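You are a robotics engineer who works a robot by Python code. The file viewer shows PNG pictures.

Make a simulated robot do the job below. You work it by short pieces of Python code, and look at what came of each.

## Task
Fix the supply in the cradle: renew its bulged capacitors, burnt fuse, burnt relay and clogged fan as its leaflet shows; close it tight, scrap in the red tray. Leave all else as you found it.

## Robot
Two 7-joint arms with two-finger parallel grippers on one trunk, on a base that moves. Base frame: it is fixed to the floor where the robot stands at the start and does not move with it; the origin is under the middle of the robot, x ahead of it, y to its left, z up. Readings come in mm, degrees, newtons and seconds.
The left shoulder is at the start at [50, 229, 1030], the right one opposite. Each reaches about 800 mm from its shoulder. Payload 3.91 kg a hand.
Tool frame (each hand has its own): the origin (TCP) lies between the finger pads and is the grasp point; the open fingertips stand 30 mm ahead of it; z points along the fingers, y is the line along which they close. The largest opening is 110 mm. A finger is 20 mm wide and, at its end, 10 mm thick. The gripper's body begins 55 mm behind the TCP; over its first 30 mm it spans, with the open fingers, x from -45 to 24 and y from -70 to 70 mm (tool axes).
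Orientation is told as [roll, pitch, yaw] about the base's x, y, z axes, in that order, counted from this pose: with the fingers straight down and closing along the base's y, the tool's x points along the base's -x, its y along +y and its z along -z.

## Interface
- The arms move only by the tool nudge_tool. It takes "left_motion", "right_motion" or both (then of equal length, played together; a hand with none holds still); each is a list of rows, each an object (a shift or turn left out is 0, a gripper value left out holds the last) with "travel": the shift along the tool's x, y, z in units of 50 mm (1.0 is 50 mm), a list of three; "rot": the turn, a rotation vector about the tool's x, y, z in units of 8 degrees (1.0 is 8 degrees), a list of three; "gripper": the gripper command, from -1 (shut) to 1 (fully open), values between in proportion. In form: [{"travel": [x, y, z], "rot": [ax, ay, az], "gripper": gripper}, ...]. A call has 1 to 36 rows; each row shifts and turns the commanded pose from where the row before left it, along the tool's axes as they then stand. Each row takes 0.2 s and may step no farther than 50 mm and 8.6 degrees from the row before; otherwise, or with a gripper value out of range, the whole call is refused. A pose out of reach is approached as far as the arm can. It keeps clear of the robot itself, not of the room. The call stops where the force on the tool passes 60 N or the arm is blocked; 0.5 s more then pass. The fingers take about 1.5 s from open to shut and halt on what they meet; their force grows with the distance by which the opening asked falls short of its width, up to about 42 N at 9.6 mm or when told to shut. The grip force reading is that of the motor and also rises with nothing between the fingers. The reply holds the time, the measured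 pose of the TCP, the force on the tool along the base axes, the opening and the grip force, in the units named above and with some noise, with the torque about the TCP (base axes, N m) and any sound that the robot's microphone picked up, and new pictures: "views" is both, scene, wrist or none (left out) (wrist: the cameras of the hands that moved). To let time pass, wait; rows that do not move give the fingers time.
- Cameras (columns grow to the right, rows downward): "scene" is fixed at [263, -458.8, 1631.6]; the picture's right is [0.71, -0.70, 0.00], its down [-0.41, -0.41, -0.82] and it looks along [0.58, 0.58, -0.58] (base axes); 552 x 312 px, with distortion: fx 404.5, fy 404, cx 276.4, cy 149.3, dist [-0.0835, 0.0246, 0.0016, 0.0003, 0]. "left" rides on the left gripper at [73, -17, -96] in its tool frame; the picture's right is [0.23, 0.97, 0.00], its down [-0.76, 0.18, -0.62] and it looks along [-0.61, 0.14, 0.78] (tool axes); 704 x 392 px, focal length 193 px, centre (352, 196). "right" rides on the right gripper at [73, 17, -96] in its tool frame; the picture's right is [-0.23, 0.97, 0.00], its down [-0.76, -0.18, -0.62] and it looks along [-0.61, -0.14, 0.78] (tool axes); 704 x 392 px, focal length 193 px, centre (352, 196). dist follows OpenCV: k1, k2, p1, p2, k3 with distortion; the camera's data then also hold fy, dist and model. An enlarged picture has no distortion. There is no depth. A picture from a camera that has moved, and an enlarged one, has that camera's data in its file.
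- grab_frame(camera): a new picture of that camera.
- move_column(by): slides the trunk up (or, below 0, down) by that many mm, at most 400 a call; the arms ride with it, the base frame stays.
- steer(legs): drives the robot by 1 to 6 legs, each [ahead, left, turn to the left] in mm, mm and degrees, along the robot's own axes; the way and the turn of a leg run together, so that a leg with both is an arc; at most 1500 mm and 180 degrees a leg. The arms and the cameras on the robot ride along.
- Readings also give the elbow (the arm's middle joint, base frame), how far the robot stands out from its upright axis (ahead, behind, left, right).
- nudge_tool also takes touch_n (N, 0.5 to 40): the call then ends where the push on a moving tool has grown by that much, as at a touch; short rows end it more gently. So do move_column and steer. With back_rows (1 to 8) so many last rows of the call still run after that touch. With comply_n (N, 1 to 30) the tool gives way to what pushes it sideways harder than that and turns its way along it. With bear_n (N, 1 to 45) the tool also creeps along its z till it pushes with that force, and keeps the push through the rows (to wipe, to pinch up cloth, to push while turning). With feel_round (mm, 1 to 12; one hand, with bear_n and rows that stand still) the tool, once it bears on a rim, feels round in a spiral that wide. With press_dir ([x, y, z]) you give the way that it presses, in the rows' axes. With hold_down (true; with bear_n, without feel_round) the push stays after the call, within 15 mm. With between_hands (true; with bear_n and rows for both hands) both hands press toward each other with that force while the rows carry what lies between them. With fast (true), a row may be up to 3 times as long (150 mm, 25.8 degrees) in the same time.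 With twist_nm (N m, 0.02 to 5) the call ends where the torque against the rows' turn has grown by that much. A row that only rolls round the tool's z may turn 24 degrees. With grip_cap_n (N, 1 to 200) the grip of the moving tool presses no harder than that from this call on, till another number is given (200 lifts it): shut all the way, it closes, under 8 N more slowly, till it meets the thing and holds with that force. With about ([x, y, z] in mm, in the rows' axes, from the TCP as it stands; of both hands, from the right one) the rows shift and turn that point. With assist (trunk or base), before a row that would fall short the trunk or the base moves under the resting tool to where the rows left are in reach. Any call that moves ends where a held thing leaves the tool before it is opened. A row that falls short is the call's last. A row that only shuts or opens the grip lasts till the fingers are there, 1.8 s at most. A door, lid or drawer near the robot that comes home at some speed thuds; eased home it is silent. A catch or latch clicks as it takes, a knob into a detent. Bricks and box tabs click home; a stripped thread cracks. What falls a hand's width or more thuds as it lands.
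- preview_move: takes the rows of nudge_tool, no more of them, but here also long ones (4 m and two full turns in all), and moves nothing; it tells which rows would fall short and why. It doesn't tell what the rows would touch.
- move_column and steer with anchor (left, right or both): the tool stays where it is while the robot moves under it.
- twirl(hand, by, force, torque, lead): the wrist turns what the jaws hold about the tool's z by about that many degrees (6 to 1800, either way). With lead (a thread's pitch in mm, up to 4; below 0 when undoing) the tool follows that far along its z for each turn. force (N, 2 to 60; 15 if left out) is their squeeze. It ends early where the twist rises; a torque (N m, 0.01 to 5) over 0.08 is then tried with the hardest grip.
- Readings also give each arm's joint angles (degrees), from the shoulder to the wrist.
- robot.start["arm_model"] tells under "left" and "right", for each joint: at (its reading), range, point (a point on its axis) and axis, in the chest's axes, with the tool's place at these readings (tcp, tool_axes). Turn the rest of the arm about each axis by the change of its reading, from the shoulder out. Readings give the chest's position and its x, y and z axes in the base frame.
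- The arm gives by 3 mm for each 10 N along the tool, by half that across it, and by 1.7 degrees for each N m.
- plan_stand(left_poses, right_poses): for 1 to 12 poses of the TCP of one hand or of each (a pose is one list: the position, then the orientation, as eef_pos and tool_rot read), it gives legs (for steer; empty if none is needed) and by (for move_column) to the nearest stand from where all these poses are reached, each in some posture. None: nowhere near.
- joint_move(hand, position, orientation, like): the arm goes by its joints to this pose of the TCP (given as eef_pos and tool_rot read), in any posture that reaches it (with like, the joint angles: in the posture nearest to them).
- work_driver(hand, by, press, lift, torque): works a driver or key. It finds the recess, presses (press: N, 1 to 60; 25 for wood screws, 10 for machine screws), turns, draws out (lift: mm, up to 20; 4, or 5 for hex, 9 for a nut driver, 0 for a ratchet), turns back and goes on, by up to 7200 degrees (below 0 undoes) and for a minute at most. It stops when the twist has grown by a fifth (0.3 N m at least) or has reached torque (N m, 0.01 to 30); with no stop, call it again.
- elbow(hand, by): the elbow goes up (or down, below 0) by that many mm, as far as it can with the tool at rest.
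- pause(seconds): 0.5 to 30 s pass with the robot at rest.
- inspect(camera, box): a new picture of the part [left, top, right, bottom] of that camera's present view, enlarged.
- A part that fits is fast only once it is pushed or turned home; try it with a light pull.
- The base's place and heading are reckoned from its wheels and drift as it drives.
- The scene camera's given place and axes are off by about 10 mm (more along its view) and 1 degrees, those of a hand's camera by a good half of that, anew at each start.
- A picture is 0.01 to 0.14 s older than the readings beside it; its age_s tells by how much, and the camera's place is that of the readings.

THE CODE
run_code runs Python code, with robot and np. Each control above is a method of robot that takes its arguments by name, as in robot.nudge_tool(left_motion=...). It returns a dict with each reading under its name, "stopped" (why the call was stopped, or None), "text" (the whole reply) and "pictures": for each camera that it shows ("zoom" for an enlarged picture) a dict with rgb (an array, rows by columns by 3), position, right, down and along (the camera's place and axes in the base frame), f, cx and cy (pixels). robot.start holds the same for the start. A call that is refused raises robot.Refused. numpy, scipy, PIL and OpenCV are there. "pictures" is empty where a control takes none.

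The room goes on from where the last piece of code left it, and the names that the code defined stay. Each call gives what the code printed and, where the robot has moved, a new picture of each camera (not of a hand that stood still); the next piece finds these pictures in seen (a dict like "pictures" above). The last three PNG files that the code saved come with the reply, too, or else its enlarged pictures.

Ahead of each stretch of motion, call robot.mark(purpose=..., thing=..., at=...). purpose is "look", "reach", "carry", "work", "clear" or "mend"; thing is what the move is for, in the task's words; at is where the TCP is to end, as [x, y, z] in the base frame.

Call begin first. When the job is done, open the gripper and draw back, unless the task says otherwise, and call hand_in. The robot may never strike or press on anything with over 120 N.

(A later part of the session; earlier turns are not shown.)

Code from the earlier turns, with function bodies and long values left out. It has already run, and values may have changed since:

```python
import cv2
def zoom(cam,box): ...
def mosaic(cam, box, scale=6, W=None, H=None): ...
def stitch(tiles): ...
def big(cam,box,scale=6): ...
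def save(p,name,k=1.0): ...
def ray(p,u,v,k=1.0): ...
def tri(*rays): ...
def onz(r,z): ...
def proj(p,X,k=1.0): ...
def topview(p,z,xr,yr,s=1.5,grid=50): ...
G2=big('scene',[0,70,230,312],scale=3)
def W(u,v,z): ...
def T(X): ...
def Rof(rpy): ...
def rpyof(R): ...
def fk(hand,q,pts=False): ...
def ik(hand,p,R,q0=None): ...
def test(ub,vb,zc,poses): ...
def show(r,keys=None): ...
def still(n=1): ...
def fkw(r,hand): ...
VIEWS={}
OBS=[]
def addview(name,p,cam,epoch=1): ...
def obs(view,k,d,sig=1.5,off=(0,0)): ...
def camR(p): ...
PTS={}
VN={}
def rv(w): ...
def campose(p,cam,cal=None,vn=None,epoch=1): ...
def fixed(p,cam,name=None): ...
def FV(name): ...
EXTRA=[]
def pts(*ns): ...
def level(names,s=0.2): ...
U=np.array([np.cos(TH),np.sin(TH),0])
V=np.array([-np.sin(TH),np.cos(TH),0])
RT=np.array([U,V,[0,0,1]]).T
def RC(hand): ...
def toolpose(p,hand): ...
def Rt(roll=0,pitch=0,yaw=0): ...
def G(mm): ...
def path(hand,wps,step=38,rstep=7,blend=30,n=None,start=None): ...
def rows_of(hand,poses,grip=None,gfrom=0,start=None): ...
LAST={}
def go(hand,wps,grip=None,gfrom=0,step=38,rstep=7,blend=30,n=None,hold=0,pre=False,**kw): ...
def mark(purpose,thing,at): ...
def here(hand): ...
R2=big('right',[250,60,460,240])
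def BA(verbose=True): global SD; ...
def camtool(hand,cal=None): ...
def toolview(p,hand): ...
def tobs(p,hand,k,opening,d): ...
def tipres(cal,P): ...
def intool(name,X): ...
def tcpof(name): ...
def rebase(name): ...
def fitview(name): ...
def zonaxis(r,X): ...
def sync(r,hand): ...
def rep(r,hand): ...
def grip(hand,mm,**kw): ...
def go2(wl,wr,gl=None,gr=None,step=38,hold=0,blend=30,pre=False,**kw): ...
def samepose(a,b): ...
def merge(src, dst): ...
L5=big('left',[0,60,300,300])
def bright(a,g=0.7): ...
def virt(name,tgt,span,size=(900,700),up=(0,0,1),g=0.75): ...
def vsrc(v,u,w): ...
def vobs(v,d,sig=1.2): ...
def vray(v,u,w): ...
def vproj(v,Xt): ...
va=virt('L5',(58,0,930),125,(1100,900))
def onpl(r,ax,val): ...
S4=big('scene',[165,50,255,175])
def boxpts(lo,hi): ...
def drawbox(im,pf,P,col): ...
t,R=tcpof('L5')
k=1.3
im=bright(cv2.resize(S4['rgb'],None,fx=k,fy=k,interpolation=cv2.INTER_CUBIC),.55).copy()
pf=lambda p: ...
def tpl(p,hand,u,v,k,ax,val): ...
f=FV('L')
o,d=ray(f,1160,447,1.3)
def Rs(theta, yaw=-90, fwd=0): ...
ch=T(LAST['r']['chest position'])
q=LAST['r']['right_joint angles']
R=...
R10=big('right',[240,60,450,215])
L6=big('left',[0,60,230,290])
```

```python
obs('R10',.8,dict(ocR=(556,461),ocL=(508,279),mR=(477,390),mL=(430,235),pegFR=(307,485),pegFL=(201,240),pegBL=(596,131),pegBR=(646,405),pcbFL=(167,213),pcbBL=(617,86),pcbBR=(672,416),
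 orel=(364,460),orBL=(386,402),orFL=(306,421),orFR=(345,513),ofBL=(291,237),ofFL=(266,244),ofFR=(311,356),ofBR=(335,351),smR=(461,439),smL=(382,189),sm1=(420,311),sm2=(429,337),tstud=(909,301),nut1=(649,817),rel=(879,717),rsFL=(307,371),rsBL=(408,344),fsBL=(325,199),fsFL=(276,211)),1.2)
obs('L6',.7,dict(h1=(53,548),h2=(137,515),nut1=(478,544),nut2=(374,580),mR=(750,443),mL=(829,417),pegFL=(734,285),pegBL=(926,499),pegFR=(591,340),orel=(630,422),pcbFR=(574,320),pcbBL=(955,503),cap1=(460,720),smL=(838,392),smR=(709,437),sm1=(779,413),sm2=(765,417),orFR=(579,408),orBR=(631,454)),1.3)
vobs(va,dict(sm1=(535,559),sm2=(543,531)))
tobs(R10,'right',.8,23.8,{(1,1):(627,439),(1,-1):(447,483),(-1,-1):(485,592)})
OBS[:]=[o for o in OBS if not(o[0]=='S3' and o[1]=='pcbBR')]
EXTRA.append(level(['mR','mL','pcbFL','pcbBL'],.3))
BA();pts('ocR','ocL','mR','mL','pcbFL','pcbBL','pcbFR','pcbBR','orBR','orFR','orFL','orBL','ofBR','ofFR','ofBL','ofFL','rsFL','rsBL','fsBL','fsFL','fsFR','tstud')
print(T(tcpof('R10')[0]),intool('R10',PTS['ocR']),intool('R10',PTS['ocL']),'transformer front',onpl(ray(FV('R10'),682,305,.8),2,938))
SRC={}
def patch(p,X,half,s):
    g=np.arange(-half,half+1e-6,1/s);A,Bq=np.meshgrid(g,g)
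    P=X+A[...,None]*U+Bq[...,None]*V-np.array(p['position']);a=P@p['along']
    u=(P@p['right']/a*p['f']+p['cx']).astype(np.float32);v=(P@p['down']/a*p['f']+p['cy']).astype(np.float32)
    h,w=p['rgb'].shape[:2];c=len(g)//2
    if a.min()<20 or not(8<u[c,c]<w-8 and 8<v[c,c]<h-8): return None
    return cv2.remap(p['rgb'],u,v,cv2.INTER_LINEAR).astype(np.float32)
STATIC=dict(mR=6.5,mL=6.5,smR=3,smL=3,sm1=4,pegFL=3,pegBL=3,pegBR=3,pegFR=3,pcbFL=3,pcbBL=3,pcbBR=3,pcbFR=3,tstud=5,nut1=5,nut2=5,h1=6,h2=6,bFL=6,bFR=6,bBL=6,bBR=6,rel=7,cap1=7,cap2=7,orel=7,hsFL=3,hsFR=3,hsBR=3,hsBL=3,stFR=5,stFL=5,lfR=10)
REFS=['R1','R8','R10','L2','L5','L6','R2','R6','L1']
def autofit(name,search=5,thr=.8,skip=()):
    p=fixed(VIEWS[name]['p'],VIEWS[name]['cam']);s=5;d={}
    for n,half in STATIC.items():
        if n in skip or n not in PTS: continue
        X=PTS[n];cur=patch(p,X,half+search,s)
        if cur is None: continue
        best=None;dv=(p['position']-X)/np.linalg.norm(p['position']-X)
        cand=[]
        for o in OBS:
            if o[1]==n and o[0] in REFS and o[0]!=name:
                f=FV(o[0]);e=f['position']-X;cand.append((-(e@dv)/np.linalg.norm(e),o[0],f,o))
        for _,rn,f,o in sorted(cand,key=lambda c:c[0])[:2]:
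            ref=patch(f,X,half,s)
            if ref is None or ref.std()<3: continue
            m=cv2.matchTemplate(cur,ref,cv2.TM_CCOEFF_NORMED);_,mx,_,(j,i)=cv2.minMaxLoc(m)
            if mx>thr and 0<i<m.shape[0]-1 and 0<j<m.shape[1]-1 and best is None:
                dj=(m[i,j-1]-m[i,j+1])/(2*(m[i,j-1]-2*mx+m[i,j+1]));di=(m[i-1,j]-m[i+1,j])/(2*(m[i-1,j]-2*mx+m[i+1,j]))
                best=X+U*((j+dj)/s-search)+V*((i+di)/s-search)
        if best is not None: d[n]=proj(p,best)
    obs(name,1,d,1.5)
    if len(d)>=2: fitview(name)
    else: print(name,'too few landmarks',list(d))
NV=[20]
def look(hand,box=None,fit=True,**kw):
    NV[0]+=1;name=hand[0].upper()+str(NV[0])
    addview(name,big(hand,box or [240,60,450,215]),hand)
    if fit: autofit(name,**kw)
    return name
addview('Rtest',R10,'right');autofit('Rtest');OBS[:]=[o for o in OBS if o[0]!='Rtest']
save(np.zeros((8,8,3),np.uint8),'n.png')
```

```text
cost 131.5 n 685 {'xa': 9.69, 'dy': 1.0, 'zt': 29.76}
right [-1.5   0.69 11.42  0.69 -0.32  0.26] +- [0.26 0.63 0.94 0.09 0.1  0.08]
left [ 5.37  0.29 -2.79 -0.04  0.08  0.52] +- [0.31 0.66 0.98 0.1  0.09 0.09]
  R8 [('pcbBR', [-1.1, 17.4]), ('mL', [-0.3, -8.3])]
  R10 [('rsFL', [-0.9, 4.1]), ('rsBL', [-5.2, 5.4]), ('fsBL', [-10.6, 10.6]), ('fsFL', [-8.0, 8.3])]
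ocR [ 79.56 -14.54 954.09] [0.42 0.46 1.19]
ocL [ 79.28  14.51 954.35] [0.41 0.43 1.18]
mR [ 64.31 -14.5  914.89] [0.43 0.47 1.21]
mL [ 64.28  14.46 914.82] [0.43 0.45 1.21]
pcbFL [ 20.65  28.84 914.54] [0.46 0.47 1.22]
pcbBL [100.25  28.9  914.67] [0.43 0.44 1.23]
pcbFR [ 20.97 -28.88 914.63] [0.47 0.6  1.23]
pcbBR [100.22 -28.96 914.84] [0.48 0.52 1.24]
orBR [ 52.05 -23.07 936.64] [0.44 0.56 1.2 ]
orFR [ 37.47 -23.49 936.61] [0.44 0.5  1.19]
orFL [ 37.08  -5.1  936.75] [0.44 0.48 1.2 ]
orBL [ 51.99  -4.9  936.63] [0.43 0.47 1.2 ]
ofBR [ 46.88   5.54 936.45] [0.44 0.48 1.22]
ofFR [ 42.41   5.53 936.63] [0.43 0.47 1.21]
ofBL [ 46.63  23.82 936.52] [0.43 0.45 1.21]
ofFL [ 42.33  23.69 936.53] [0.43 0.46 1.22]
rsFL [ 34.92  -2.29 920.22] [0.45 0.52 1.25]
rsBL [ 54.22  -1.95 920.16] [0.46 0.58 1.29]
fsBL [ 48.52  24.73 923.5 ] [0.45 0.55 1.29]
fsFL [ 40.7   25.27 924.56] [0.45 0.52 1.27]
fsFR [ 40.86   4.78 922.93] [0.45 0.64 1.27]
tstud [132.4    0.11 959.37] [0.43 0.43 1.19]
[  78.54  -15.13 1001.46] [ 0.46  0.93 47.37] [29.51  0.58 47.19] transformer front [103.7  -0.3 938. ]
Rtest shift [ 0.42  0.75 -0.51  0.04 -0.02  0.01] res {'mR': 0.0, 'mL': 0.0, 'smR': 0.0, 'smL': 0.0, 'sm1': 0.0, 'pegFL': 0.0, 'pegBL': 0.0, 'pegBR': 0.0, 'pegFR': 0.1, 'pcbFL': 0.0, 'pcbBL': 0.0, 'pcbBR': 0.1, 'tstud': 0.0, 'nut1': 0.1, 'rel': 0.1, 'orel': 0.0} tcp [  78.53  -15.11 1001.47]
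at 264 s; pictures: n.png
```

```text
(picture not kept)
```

```python
OBS[:]=[o for o in OBS if not((o[0]=='R8' and o[1] in('pcbBR','mL')) or (o[0]=='R10' and o[1] in('rsFL','rsBL','fsBL','fsFL')))]
BA(False);rebase('R10')
def lview(tgt=(58,0,935),span=110,size=(700,560),box=(70,95,200,240)):
    # the left camera rests; a fresh, straightened picture from it
    addview('Lnow',big('left',list(box)),'left');VIEWS['Lnow']['p'].update({k:VIEWS[LREF[0]]['p'][k] for k in('position','right','down','along')});VN['Lnow']=VN[LREF[0]]
    return virt('Lnow',tgt,span,size)
LREF=['L6']
CR=np.array([79.45,-14.5]);CL=np.array([79.3,14.5])
mark("reach","right bulged capacitor",(*CR,968))
r=go('right',[((*CR,968),Rs(0))],grip=23,step=16,hold=1)
r=grip('right',0)
n=look('right',[280,110,430,215],skip=('orel',));CAPV=n;print(intool(n,PTS['ocR']))
mark("work","pull the right bulged capacitor",(*CR,980))
r=go('right',[((*CR,982),Rs(0))],step=4,touch_n=30)
save(lview(),'a.png')
```

```text
right t 265.2 pos [ 79.6 -12.9 967.8] rpy [ -0.   -0.2 -89.8] err [ 0.1  1.6 -0.2] F [ 0.1 -0.2  0.3] M [-0.02 -0.01  0.03] open 23.8 ff 0.1 q [98, 24, -98, 118, -86, 82, 2]  
right t 266.0 pos [ 79.  -12.9 967.9] rpy [ -0.1  -0.2 -89.8] err [-0.4  1.6 -0.1] F [-1.3 -0.1 -0.5] M [-0.03  0.03 -0.04] open 16.4 ff 42.0 q [98, 24, -98, 118, -86, 82, 2]  
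R21 shift [-0.96 -1.05  0.75  0.01  0.05  0.03] res {'mL': 0.9, 'sm1': 1.6, 'pegFR': 1.1, 'tstud': 0.1, 'rel': 0.6} tcp [ 79.85 -14.41 967.83]
[-0.14 -0.27 13.79]
right t 267.4 pos [ 81.1 -12.7 983.8] rpy [  0.   -0.3 -90. ] err [1.7 1.8 1.8] F [ 0.1  1.3 -0.1] M [0.02 0.01 0.02] open 16.4 ff 42.4 q [99, 24, -97, 117, -84, 84, 2]  ['heard: pop']
at 267 s; pictures: scene, right, a.png
```

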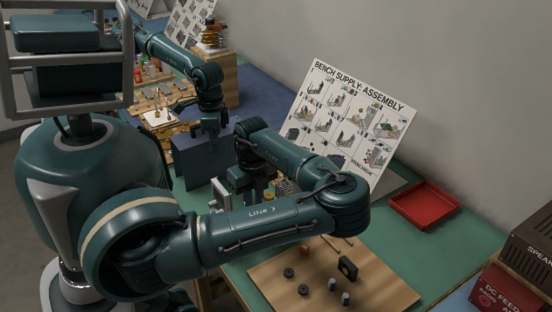

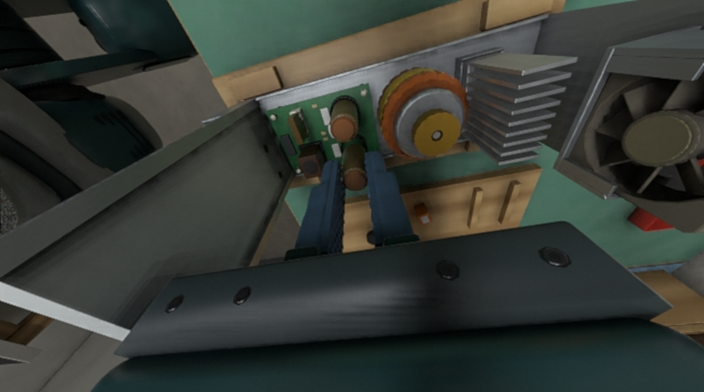

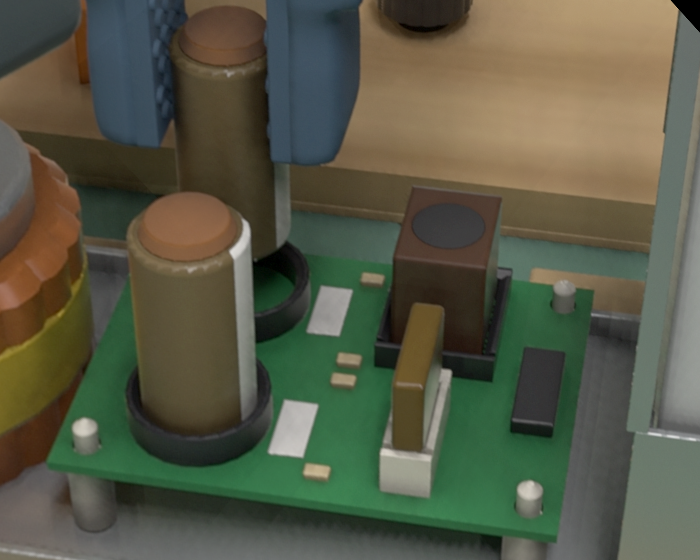

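```python
def Rtray(yaw=-70,fwd=35): return Rs(0,yaw,fwd)
def to_tray(thing,start_wps,tcp,R,drop=14):
    mark("carry",thing+" to the red tray",tcp)
    top=(tcp[0],tcp[1],tcp[2]+drop)
    wp=start_wps+[((tcp[0]-45,tcp[1],tcp[2]+75),R),(top,R)]
    r=go('right',wp,blend=28,step=42)
    if r['stopped']: return r
    return go('right',[((tcp[0],tcp[1],tcp[2]-8),R)],step=5,touch_n=2.5)
h=here('right')
go('right',[((h[0],h[1],1025),None),((115,-170,1045),Rs(0,-85,5)),((427,-224,990),Rtray()),((472,-224,915),Rtray())],pre=True)
r=to_tray("right bulged capacitor",[((h[0],h[1],1025),None),((115,-170,1045),Rs(0,-85,5))],(472,-224,914),Rtray())
```

```text
17 every row is in reach
right t 271.0 pos [ 474.2 -222.   927.6] rpy [ 33.2 -11.9 -73. ] err [ 2.2  2.  -0.4] F [-0.1 -0.  -0.1] M [-0.01  0.02 -0.04] open 16.4 ff 42.2 q [84, 21, -95, 40, -103, 49, -86]  
right t 272.7 pos [ 472.7 -222.3  912.5] rpy [ 33.2 -11.7 -72.9] err [0.7 1.7 6.5] F [-0.3  0.4 -0.3] M [-0.01 -0.    0.03] open 16.4 ff 41.7 q [83, 21, -95, 39, -103, 47, -86] STOP: stopped in row 6 (right hand): the force on the tool changed by as much as was asked; the commanded pose now l
at 273 s; pictures: scene, right
```

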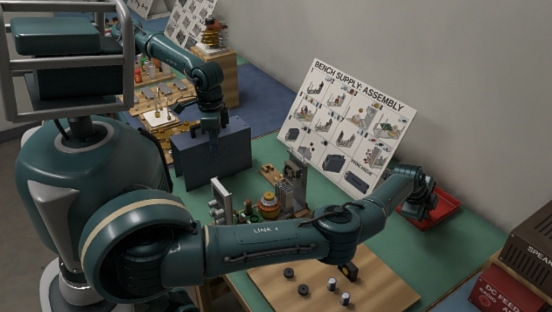

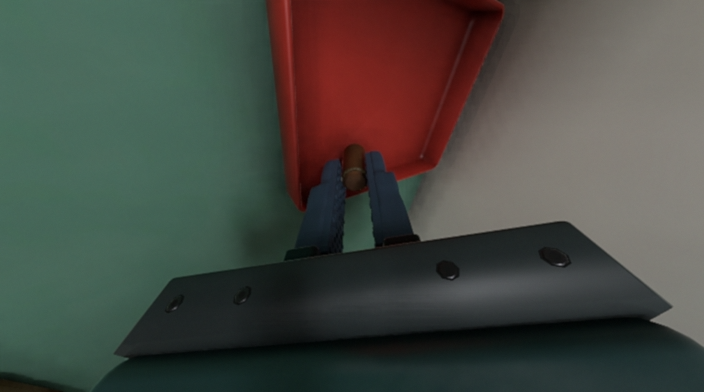

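```python
def leave_tray(thing,op):
    h=here('right');mark("clear",thing,(h[0]-40,h[1],h[2]+70));grip('right',op);return [((h[0]-35,h[1],h[2]+70),None)]
wp=leave_tray("right bulged capacitor",25)
mark("reach","left bulged capacitor",(*CL,968))
r=go('right',wp+[((115,-170,1045),Rs(0,-85,5)),((79.3,-60,1035),Rs(0)),((*CL,1025),None),((*CL,993),None)],blend=22,step=42,hold=1)
n=look('right');rebase(n);print(intool(n,PTS['ocL']))
p=zoom('scene',[380,170,472,240]);save(p,'a.png',1)
```

```text
right t 273.3 pos [ 472.6 -222.2  912.4] rpy [ 33.2 -11.7 -72.9] err [-1.6 -0.3  0.9] F [1.  0.3 0.7] M [-0.    0.02 -0.01] open 25.5 ff 0.0 q [83, 21, -95, 39, -103, 47, -86]  
right t 276.9 pos [ 78.7  17.1 995.2] rpy [ -0.1  -0.1 -90.3] err [-0.6  2.6  2.2] F [0.1 0.1 0. ] M [ 0.01 -0.01  0.02] open 25.5 ff 0.1 q [100, 18, -94, 114, -82, 85, 4]  
R22 shift [-0.05 -0.94  0.05 -0.01  0.03  0.05] res {'mL': 0.6, 'smR': 0.6, 'smL': 0.5, 'sm1': 0.7, 'pegFL': 0.6, 'pegBL': 0.6, 'pcbFL': 1.8, 'pcbBL': 4.6, 'tstud': 0.7} tcp [ 79.53  15.8  994.36]
[-1.41 -0.16 40.06]
at 277 s; pictures: scene, right, a.png
```

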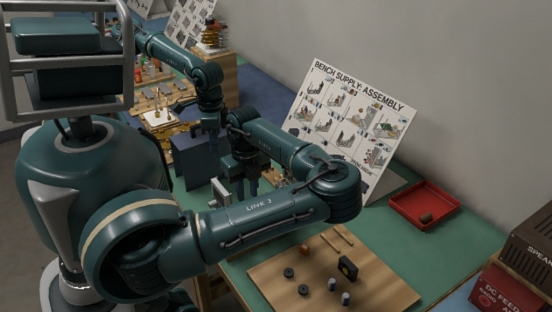

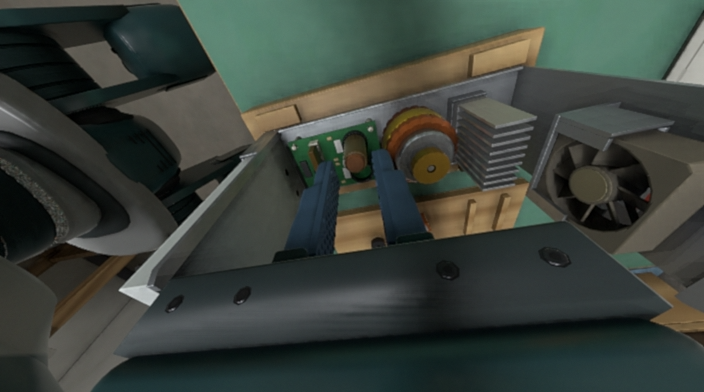

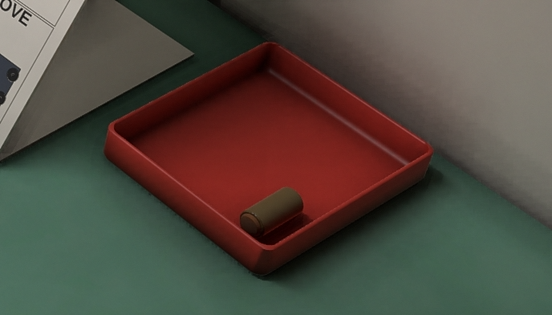

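```python
r=go('right',[((*CL,968),Rs(0))],grip=22,step=14)
r=grip('right',0)
mark("work","pull the left bulged capacitor",(*CL,982))
r=go('right',[((*CL,982),Rs(0))],step=4,touch_n=30)
va=lview();save(va,'a.png')
```

```text
right t 278.0 pos [ 79.1  14.9 967.2] rpy [ -0.1   0.  -90.3] err [-0.2  0.4 -0.8] F [ 0.1 -0.1  0.1] M [-0.04 -0.02  0.02] open 22.5 ff 0.0 q [97, 18, -97, 114, -86, 83, 4]  
right t 278.6 pos [ 79.6  14.8 967.3] rpy [  0.    0.  -90.3] err [ 0.3  0.3 -0.7] F [1.4 0.3 0.9] M [-0.03 -0.05  0.  ] open 16.5 ff 41.7 q [97, 18, -97, 114, -86, 83, 4]  
right t 279.9 pos [ 78.2  13.9 981.1] rpy [ -0.1   0.  -90.3] err [-1.1 -0.6 -0.9] F [-0.2  0.2  0.5] M [-0.03  0.01  0.01] open 16.5 ff 42.4 q [100, 18, -96, 114, -83, 83, 4]  ['heard: pop']
at 280 s; pictures: scene, right, a.png
```

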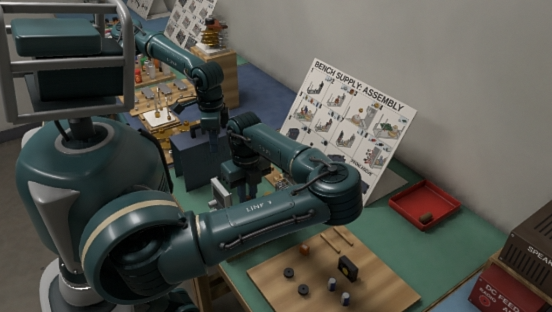

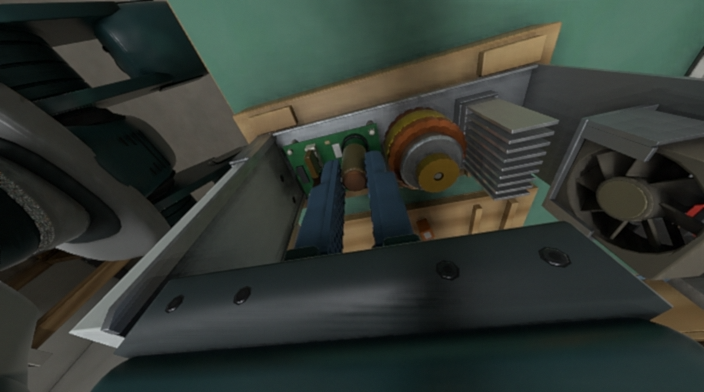

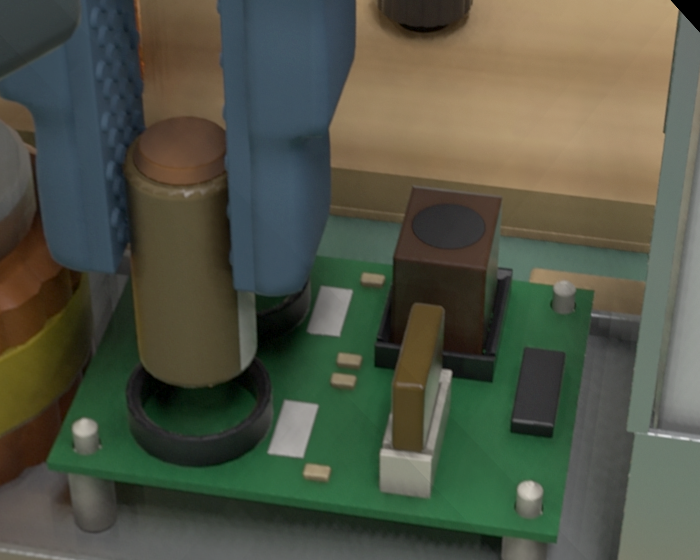

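```python
h=here('right')
r=to_tray("left bulged capacitor",[((h[0],h[1],1025),None),((80,-60,1040),None),((120,-170,1045),Rs(0,-85,5))],(472,-199,912),Rtray(-60),drop=10)
if r['stopped'] and 'changed by as much' in r['stopped']:
    wp=leave_tray("left bulged capacitor",22)
    THR=47
    def tipto(tip,R): return tuple(np.array(tip,float)-30*(RT.T@R)[:,2])
    RELG=np.array([44.6,-7,930.5]);print(tipto(RELG,Rs(THR)))
    mark("reach","burnt relay",tipto(RELG,Rs(THR)))
    wp+=[((170,-190,1030),Rs(25,-85,5)),((50,-110,1015),Rs(THR)),(tipto(RELG+[0,-18,24],Rs(THR)),None)]
    go('right',wp,pre=True)
    r=go('right',wp,blend=25,step=42,hold=1)
    n=look('right');rebase(n);RV1=n
    save(bright(VIEWS[n]['p']['rgb'],.75),'a.png',.7)
```

```text
right t 283.6 pos [ 471.  -199.9  918.8] rpy [ 31.1 -16.7 -64.6] err [-1.  -0.9 -3.2] F [-0.  -0.4  0. ] M [-0.02  0.05  0.02] open 16.5 ff 42.1 q [84, 19, -95, 41, -104, 49, -92]  
right t 285.0 pos [ 470.5 -198.2  910. ] rpy [ 31.2 -16.6 -64.7] err [-1.5  0.8  6. ] F [-0.4  0.   0.6] M [ 0.02 -0.04 -0.01] open 16.5 ff 42.3 q [83, 19, -95, 40, -105, 48, -92] STOP: stopped in row 5 (right hand): the force on the tool changed by as much as was asked; the commanded pose now l 
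right t 285.5 pos [ 470.2 -197.8  910.2] rpy [ 31.2 -16.6 -64.7] err [-1.8 -0.   1.2] F [0.4 0.7 0.2] M [-0.01 -0.    0.  ] open 22.4 ff 0.0 q [83, 19, -95, 41, -105, 48, -92]  
(np.float64(44.6), np.float64(-28.940611048575114), np.float64(950.9599508018749))
16 every row is in reach
right t 289.5 pos [ 41.9 -47.7 977.8] rpy [ -0.3  47.1 -90.2] err [-2.7 -0.7  2.8] F [0.3 0.3 0. ] M [ 0.02 -0.06  0.  ] open 22.5 ff 0.1 q [82, 62, -93, 136, -82, 42, -25]  
R23 shift [-0.33 -1.12  0.73 -0.01  0.    0.  ] res {'mL': 0.4, 'pegBL': 0.7, 'pegBR': 0.8} tcp [ 42.56 -48.39 975.88]
at 290 s; pictures: scene, right, a.png
```

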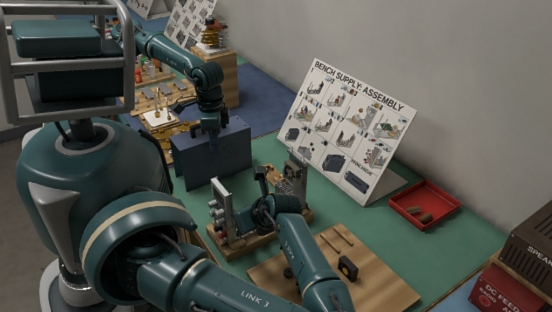

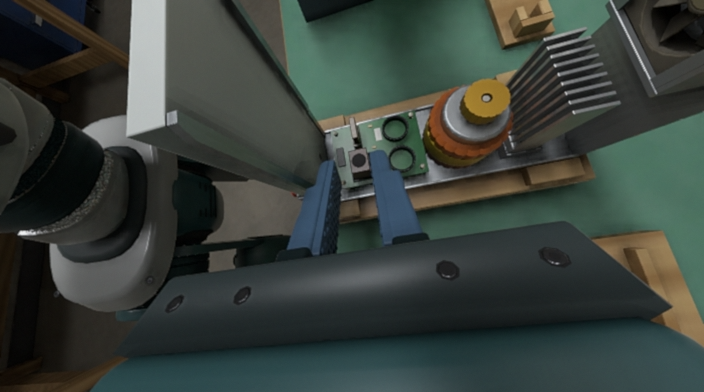

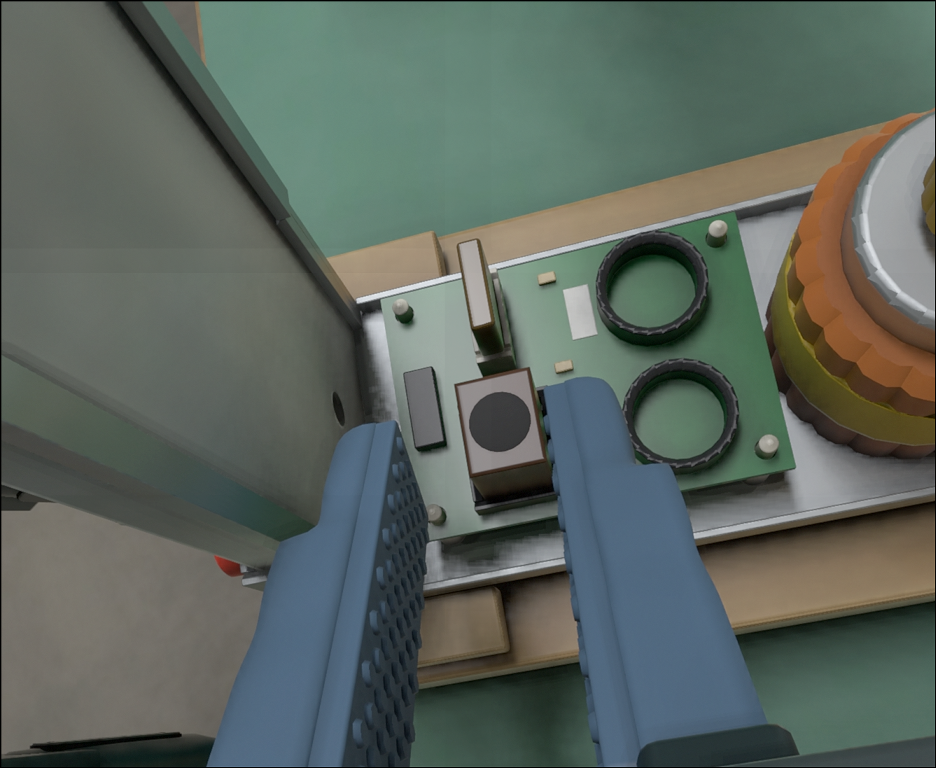

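```python
obs(RV1,.7,dict(orel=(500,422),orFL=(456,384),orBL=(529,367),orBR=(547,461),orFR=(472,476),pegFL=(400,305),pegBL=(719,229),pegBR=(769,445),pegFR=(436,514),pcbBL=(735,212),pcbBR=(795,467),pcbFL=(381,298),smL=(546,277),sm1=(563,366),mL=(580,312),ofFL=(458,243),ofBL=(479,239),ofBR=(494,322),ofFR=(474,327)),1.3)
REFS.append(RV1);BA(False);fitview(RV1);rebase(RV1)
f=FV(RV1);print('rings',onpl(ray(f,652.5,286,.7),2,920),onpl(ray(f,681.5,415.5,.7),2,920),onpl(ray(f,607,286,.7),2,920),onpl(ray(f,699,286,.7),2,920));pts('orel','orFL','orBR','ofFL','ofBR','ocL','ocR')
RELG=np.array([T(PTS['orel'])[0],-7,930.5])
r=go('right',[(tipto(RELG+[0,-7,10],Rs(THR)),Rs(THR)),(tipto(RELG,Rs(THR)),None)],step=14,blend=5,touch_n=5)
n=look('right',skip=('orel',));RV2=n;print(T(tcpof(n)[0]),tipto(RELG,Rs(THR)))
va=lview();save(va,'a.png')
```

```text
R23 shift [-0.13 -0.41  0.52 -0.02 -0.02  0.03] res {'orel': 0.5, 'orFL': 1.2, 'orBL': 0.6, 'orBR': 1.0, 'orFR': 0.3, 'pegFL': 0.3, 'pegBL': 0.4, 'pegBR': 0.4, 'pegFR': 1.5, 'pcbBL': 0.2, 'pcbBR': 0.5, 'pcbFL': 0.4, 'smL': 0.4, 'sm1': 0.5, 'mL': 0.2, 'ofFL': 0.5, 'ofBL': 0.2, 'ofBR': 0.7, 'ofFR': 1.1} tcp [ 42.67 -47.67 975.67]
rings [ 79.8  14.1 920. ] [ 80.  -14.8 920. ] [ 70.6  16.5 920. ] [ 88.9  11.8 920. ]
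orel [ 44.84 -13.9  936.54] [0.34 0.39 0.85]
orFL [ 37.33  -4.7  936.64] [0.35 0.39 0.85]
orBR [ 52.23 -23.09 936.36] [0.34 0.41 0.85]
ofFL [ 42.55  24.14 936.62] [0.34 0.37 0.86]
ofBR [ 47.03   6.02 936.52] [0.34 0.38 0.86]
ocL [ 79.45  14.8  954.18] [0.32 0.37 0.86]
ocR [ 79.72 -14.27 953.91] [0.33 0.4  0.86]
right t 291.2 pos [ 45.5 -29.4 952.4] rpy [  0.4  46.8 -89.7] err [ 0.7 -0.4  1.4] F [ 0.4  1.1 -0.5] M [-0.04  0.   -0.01] open 22.5 ff 0.1 q [79, 57, -95, 134, -90, 39, -20]  
R24 shift [ 0.08 -0.21 -0.12 -0.02  0.   -0.01] res {'mL': 0.2, 'smL': 0.1, 'pegFL': 1.6, 'pegBL': 0.5, 'pegBR': 0.8, 'pcbFL': 1.7, 'pcbBL': 1.3, 'pcbBR': 0.4} tcp [ 46.37 -29.18 951.35]
[ 46.37 -29.18 951.35] (np.float64(44.84035292837042), np.float64(-28.940611048575114), np.float64(950.9599508018749))
at 291 s; pictures: scene, right, a.png
```

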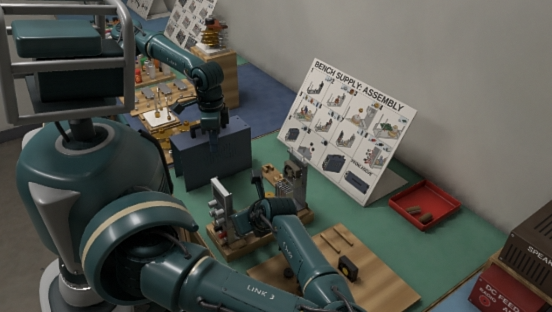

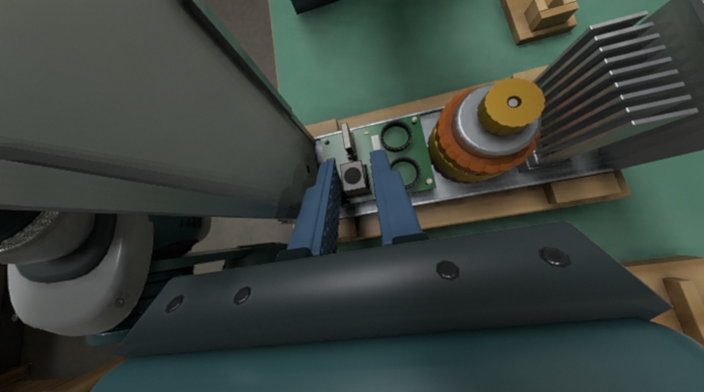

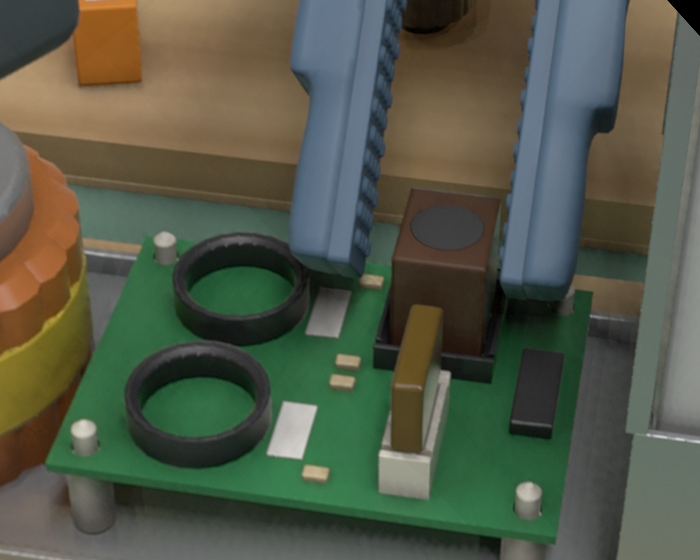

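```python
rebase(RV2);g=np.array(tipto(RELG,Rs(THR)))+[0.3,0,0]
r=go('right',[(g,Rs(THR))],grip=18,n=1)
r=grip('right',0)
n=look('right',skip=('orel',));RV3=n
mark("work","pull the burnt relay",g+[0,0,14])
r=go('right',[(g+[0,0,14],None)],step=4,touch_n=30)
va=lview();save(va,'a.png')
```

```text
right t 291.9 pos [ 45.6 -27.6 952.1] rpy [ -0.   47.4 -89.9] err [0.5 1.3 1.1] F [-0.6  0.2 -0.4] M [-0.03 -0.01 -0.01] open 18.5 ff 0.0 q [79, 58, -95, 134, -89, 38, -21]  
right t 292.5 pos [ 44.1 -28.4 952. ] rpy [ -0.1  47.4 -89.9] err [-1.   0.5  1. ] F [-0.5  0.  -0.2] M [0.   0.04 0.  ] open 13.5 ff 42.2 q [79, 58, -95, 134, -89, 38, -21]  
R25 shift [-0.04 -0.69 -1.13 -0.05  0.01 -0.02] res {'mL': 0.2, 'smL': 0.1, 'pegFL': 1.4, 'pegBL': 0.2, 'pegBR': 0.7, 'pcbFL': 1.3, 'pcbBL': 1.0, 'pcbBR': 0.5} tcp [ 44.77 -28.9  950.77]
right t 294.0 pos [ 44.  -29.9 965.9] rpy [ -0.   47.4 -89.9] err [-1.1 -0.9  0.9] F [-0.   0.6  0.4] M [ 0.02 -0.01 -0.01] open 13.5 ff 41.8 q [80, 58, -93, 135, -87, 40, -21]  ['heard: pop']
at 294 s; pictures: scene, right, a.png
```

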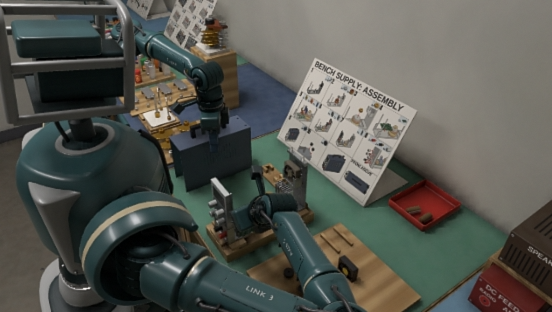

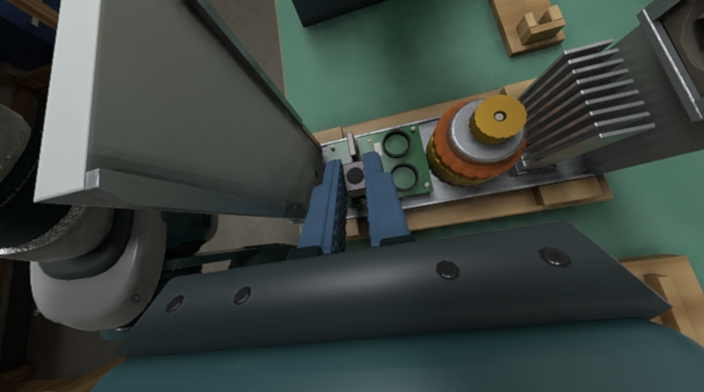

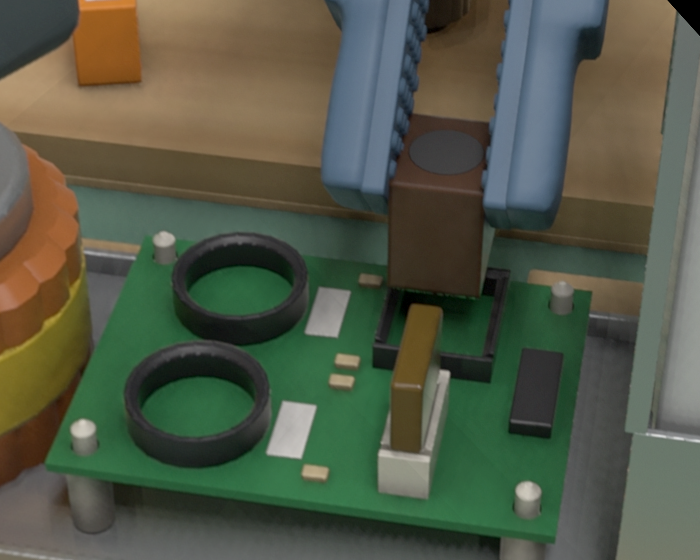

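```python
def surf(lo,hi,d=4):
    ax=[np.linspace(lo[i],hi[i],max(2,int((hi[i]-lo[i])/d)+1)) for i in range(3)]
    g=np.stack(np.meshgrid(*ax,indexing='ij'),-1).reshape(-1,3)
    return g[((g==lo)|(g==hi)).any(1)]
def handpts(hand,op):
    H={};o=op/2
    for s in(1,-1):
        def b(x,y0,y1,z0,z1): return surf(np.array([-x,min(s*y0,s*y1),z0]),np.array([x,max(s*y0,s*y1),z1]),3)
        H['finger%d'%s]=np.r_[b(10,o,o+10,2,30),b(10,o,o+15,-45,2),b(13,o,o+17,-56,-43)]
    H['body']=surf(np.array([-24,-56,-112.]),np.array([24,56,-55.]))
    H['back']=surf(np.array([-45,-25,-116.]),np.array([-24,25,-62.]))
    t,R=camtool(hand);H['cam']=t+surf(np.array([-16,-16,-30.]),np.array([16,16,3.]))@R.T
    H['arm']=surf(np.array([30,-8,-140.]),np.array([70,22,-100.]) if hand=='right' else np.array([70,8,-100.]))
    a=np.linspace(0,2*np.pi,24);H['wrist']=np.array([[45*np.cos(x),45*np.sin(x),z] for x in a for z in np.arange(-230,-110,10)])
    return H
OB={'panel':((-3,-36,902),(9.5,36,1049)),'postR':((-3,-38,902),(13.3,-30,1050)),'postL':((-3,30,902),(13.3,38,1050)),'knobs':((-26,-30,915),(-3,30,1005)),
 'pcb':((20,-29,905),(101,29,915)),'rings':((68.5,-25.5,915),(91,25.5,920)),'rsock':((35,-25,915),(54.3,-2.3,920.2)),'fsock':((40.8,4.5,915),(48.6,25.3,923.3)),'chassis':((0,-39,897),(222,39,906)),
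 'trafo':((104,-29,900),(161,29,945)),'tnut':((119,-13,940),(146,13,961)),'sink':((167,-25,900),(191,25,966)),'pocket':((191,-29,974),(217,29,1003)),'wall':((217,-39,900),(223,39,1050)),'ledge':((210.5,-39,1040),(223,39,1050)),'stud':((213,-27,1050),(220,27,1063)),
 'cradle':((-22,-58,862),(245,58,897)),'board':((0,-383,862),(285,-109,872.4)),'table':((-45,-1100,820),(640,1100,862)),'wallback':((620,-1000,800),(700,1000,2000)),
 'trayF':((444,-250,862),(450,-122,891)),'trayL':((444,-130,862),(600,-122,891)),'trayR':((444,-250,862),(600,-242,891)),'trayB':((592,-250,862),(600,-122,891)),'trayfloor':((444,-250,862),(600,-122,865)),
 'nut1':((62,-187,872),(87,-162,887)),'nut2':((63,-242,872),(88,-217,887)),'ncap1':((127,-263,872),(144,-245,900)),'ncap2':((127,-308,872),(144,-290,900)),'nfan':((182,-269,872),(199,-220,912)),'nrel':((134,-151,872),(155,-128,896)),'rails':((195,-190,872),(250,-120,880)),
 'radio':((300,-900,862),(640,-420,1100)),'cover':((-2,234,862),(222,317,1010)),'handle':((50,267,1010),(160,284,1047))}
def clear(hand,tcp,R,op,skip=(),top=5,quiet=False):
    Rl=RT.T@R;out=[]
    for hn,P in handpts(hand,op).items():
        Q=np.array(tcp)+P@Rl.T
        for on,(lo,hi) in OB.items():
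            if on in skip: continue
            d=np.maximum(np.array(lo)-Q,Q-np.array(hi));s=np.linalg.norm(np.maximum(d,0),axis=1)+np.minimum(d.max(1),0);out.append((round(float(s.min()),1),hn,on))
        a=np.array([143,0,265])/301.;nn=np.array([-265,0,143])/301.;E=Q-[386,-92,862];L_=np.c_[E@a,E[:,1],E@nn]
        d=np.maximum(np.array([0,0,-3])-L_,L_-[301,420,0]);out.append((round(float((np.linalg.norm(np.maximum(d,0),axis=1)+np.minimum(d.max(1),0)).min()),1),hn,'leaflet'))
    out.sort()
    if not quiet: print(out[:top])
    return out[0]
def clearpath(hand,wps,op,skip=(),**kw):
    res=[(clear(hand,T(p),R,op,skip,quiet=True),i) for i,(p,R) in enumerate(path(hand,wps,**kw))];print('path',sorted(res)[:3])
Rr=Rs(15,-50,35);tr=tipto((497,-160,876),Rr);print(tr);clear('right',tr,Rr,22)
Rl=RT.T@Rr;rp=np.array([[0,0,28.]])+[-8,0,0]+boxpts((-7.4,-9.2,-10.8),(7.4,9.2,10.8))@(RT.T@Rs(THR));print('relay lowest',(np.array(tr)+rp@Rl.T)[:,2].min())
FUSG=np.array([44.8,19.6,933.3]);THF=63
clear('right',tipto(FUSG,Rs(THF)),Rs(THF),12)
clear('right',tipto((135.4,-350,885),Rs(THF)),Rs(THF),12)
h=here('right');wp0=[((h[0],h[1]-8,985),None),((60,-120,1025),None),((190,-195,1030),Rs(25,-75,15))]
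clearpath('right',wp0+[((tr[0]-45,tr[1],tr[2]+75),Rr),((tr[0],tr[1],tr[2]+10),Rr)],14,blend=28)
go('right',wp0+[((tr[0]-45,tr[1],tr[2]+75),Rr),(tr,Rr)],pre=True)
save(zoom('scene',[380,175,472,235]),'a.png',.8)
```

```text
(np.float64(480.3790312033303), np.float64(-167.7645713530756), np.float64(899.7372034570867))
[(-1.2, 'finger-1', 'trayfloor'), (-0.2, 'finger-1', 'table'), (3.6, 'finger-1', 'trayF'), (9.6, 'finger1', 'trayL'), (15.3, 'finger1', 'trayfloor')]
relay lowest 864.1560602580087
[(2.3, 'finger-1', 'fsock'), (2.5, 'finger1', 'fsock'), (7.2, 'body', 'postR'), (8.6, 'finger-1', 'postR'), (8.9, 'finger1', 'rings')]
[(3.7, 'finger-1', 'board'), (3.7, 'finger1', 'board'), (14.1, 'finger-1', 'table'), (14.1, 'finger1', 'table'), (24.7, 'back', 'table')]
path [((9.2, 'finger-1', 'trayfloor'), 17), ((10.5, 'finger-1', 'postR'), 0), ((13.6, 'finger-1', 'trayF'), 16)]
18 every row is in reach
at 294 s; pictures: scene, a.png
```

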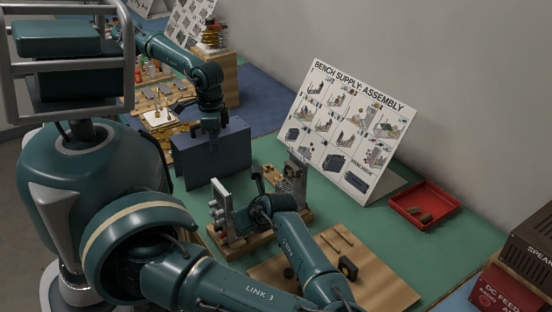

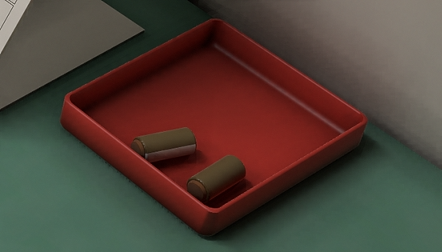

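```python
p=fixed(zoom('scene',[380,175,472,235]),'scene')
print([T(onz(ray(p,*q,.8),873.5)).round(0).tolist() for q in((136,149),(195,141),(196,187),(240,168))])
print([T(onz(ray(p,*q,.8),890)).round(0).tolist() for q in((64,96),(211,210),(366,120),(215,19))])
save(np.zeros((8,8,3),np.uint8),'n.png')
```

```text
[[464.0, -177.0, 874.0], [503.0, -193.0, 874.0], [469.0, -222.0, 874.0], [507.0, -226.0, 874.0]]
[[446.0, -126.0, 890.0], [446.0, -250.0, 890.0], [597.0, -251.0, 890.0], [597.0, -127.0, 890.0]]
at 294 s; pictures: n.png
```

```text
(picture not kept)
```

```python
OB['s1']=((462,-234,865),(512,-213,882));OB['s2']=((458,-202,865),(485,-168,882));OB['s3']=((485,-202,865),(508,-178,882))
Rr=Rs(22,-75,40);tr=tipto((516,-156,882),Rr);c=clear('right',tr,Rr,19)
print('relay lowest',(np.array(tr)+rp@(RT.T@Rr).T)[:,2].min())
wp=wp0+[((tr[0]-45,tr[1]-10,tr[2]+75),Rr),(tr,Rr)]
clearpath('right',wp,14,blend=28)
t=robot.preview_move(right_motion=rows_of('right',path('right',wp,42,blend=28)))['text'];print(t)
if c[0]>0.5 and 'every row' in t:
    mark("carry","burnt relay to the red tray",tr)
    r=go('right',wp,blend=28,step=42,hold=1)
```

```text
[(0.8, 'finger-1', 's3'), (2.2, 'finger-1', 's2'), (2.3, 'finger-1', 'trayfloor'), (5.3, 'finger-1', 'table'), (11.6, 'body', 'trayF')]
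relay lowest 867.1993049892191
path [((2.0, 'finger-1', 's3'), 18), ((5.3, 'finger-1', 's3'), 17), ((10.4, 'finger-1', 'postR'), 0)]
every row is in reach
right t 298.3 pos [ 496.  -167.9  903.5] rpy [ 44.6   6.4 -64.3] err [-2.1 -0.7  0.2] F [-0.1 -0.3 -0.6] M [0.01 0.02 0.01] open 13.5 ff 40.8 q [78, 7, -73, 10, -76, 44, -128]
at 298 s; pictures: scene, right
```

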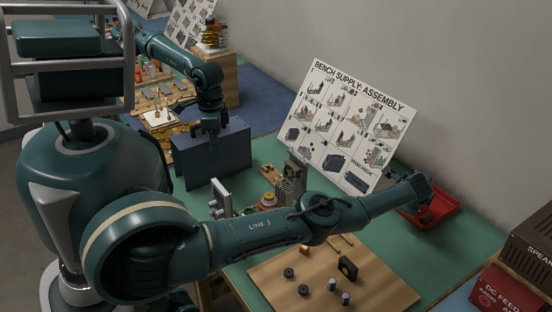

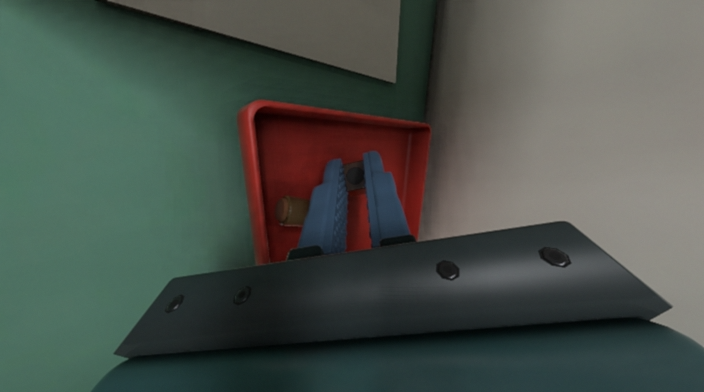

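```python
h=here('right');mark("clear","burnt relay",(h[0]-40,h[1]-10,h[2]+65));grip('right',21)
FUSG=np.array([44.8,19.6,933.3])
wp=[((h[0]-40,h[1]-10,h[2]+65),None),((180,-195,1020),Rs(40,-85,10)),((50,-110,995),Rs(THF)),(tipto(FUSG+[0,-22,18],Rs(THF)),None)]
clearpath('right',wp,21,blend=25,skip=('s1','s2','s3','trayfloor'))
mark("reach","burnt fuse",tipto(FUSG,Rs(THF)))
r=go('right',wp,grip=13,gfrom=4,blend=25,step=42,hold=1)
n=look('right',skip=('orel',));rebase(n);FV1=n
save(bright(VIEWS[n]['p']['rgb'][250:800,400:1150],.75),'a.png',1)
```

```text
right t 299.0 pos [ 495.9 -167.9  903.4] rpy [ 44.6   6.4 -64.3] err [-2.2 -0.6  0.1] F [0.1 0.4 0.4] M [0.01 0.   0.02] open 20.9 ff 0.0 q [78, 7, -73, 10, -76, 44, -127]  
path [((6.0, 'finger-1', 'postR'), 16), ((6.7, 'finger-1', 'postR'), 15), ((13.4, 'finger-1', 'postR'), 14)]
right t 302.9 pos [ 45.9 -27.4 966.4] rpy [  0.   63.2 -90.3] err [1.1 1.7 1.5] F [-0.5  0.6  0.6] M [0.   0.03 0.  ] open 12.8 ff 0.0 q [71, 63, -92, 133, -67, 26, -48]  
R26 shift [-0.6  -0.56  0.6   0.    0.01  0.06] res {'pegBL': 1.5, 'pegBR': 0.8, 'pcbBL': 14.3, 'pcbBR': 0.5} tcp [ 45.74 -29.32 964.93]
at 303 s; pictures: scene, right, a.png
```

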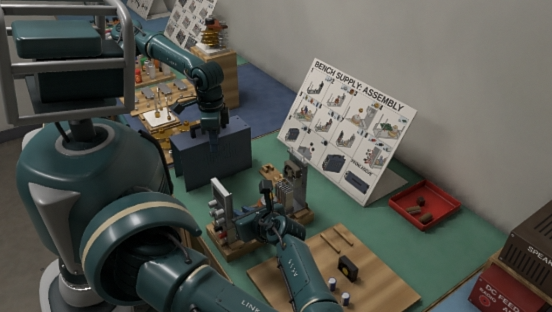

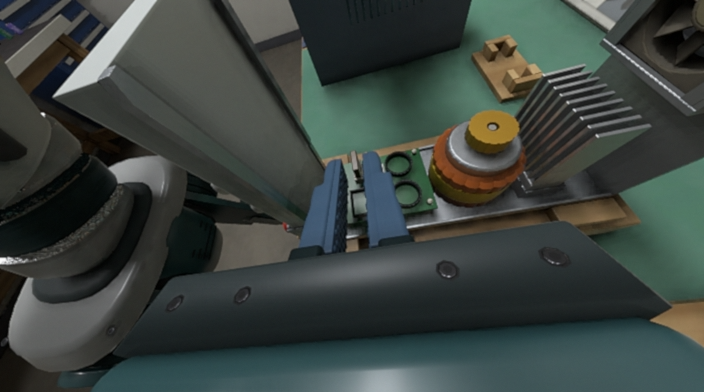

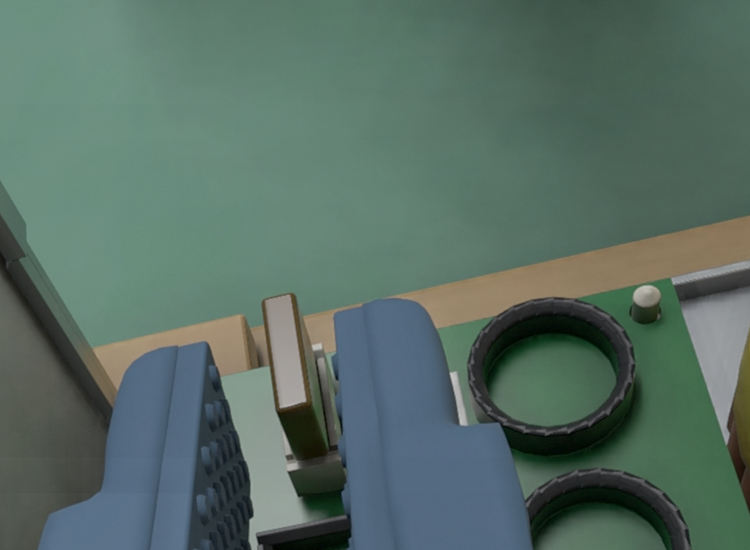

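```python
OBS[:]=[o for o in OBS if not(o[0]==FV1 and o[1]=='pcbBL')]
obs(FV1,1,dict(ofFL=(263,299),ofBL=(295,293),ofBR=(313,404),ofFR=(278,410),pcbBL=(671,280),ringL=(551,365)),1.5,off=(400,250))
obs(RV1,.7,dict(ringL=(652.5,286),ringR=(681.5,415.5)))
fitview(FV1);rebase(FV1);REFS.append(FV1)
PTS['ringL']=W(79.8,14.3,920);PTS['ringR']=W(80,-14.7,920);STATIC.update(ringL=12,ringR=12);STATIC.pop('orel');STATIC.pop('pcbBL')
r=go('right',[(tipto(FUSG+[0,-10,6],Rs(THF)),Rs(THF)),(tipto(FUSG,Rs(THF)),None)],step=12,blend=5,touch_n=5)
n=look('right');FV2=n;print(tipto(FUSG,Rs(THF)))
va=lview((50,5,930),80);save(va,'a.png')
```

```text
R26 shift [-0.43 -0.38 -0.18 -0.01 -0.03  0.04] res {'pegBL': 0.1, 'pegBR': 0.3, 'pcbBR': 0.4, 'ofFL': 0.7, 'ofBL': 0.8, 'ofBR': 0.8, 'ofFR': 0.6, 'pcbBL': 1.1} tcp [ 45.97 -29.11 964.14]
right t 304.6 pos [ 42.3  -8.4 946.9] rpy [  0.1  63.1 -89.9] err [-2.5 -1.3 -0. ] F [ 0.4 -0.  -0.6] M [ 0.01 -0.02  0.03] open 12.8 ff 0.0 q [70, 58, -96, 132, -76, 22, -42]  
R27 shift [ 0.41  0.35 -0.32  0.01 -0.02 -0.08] res {'pegBL': 1.4, 'pegBR': 1.4, 'pcbFL': 14.1, 'pcbBR': 8.3, 'ringL': 1.3, 'ringR': 1.5} tcp [ 43.41  -7.55 945.64]
(np.float64(44.8), np.float64(-7.130195725651031), np.float64(946.9197149921864))
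at 305 s; pictures: scene, right, a.png
```

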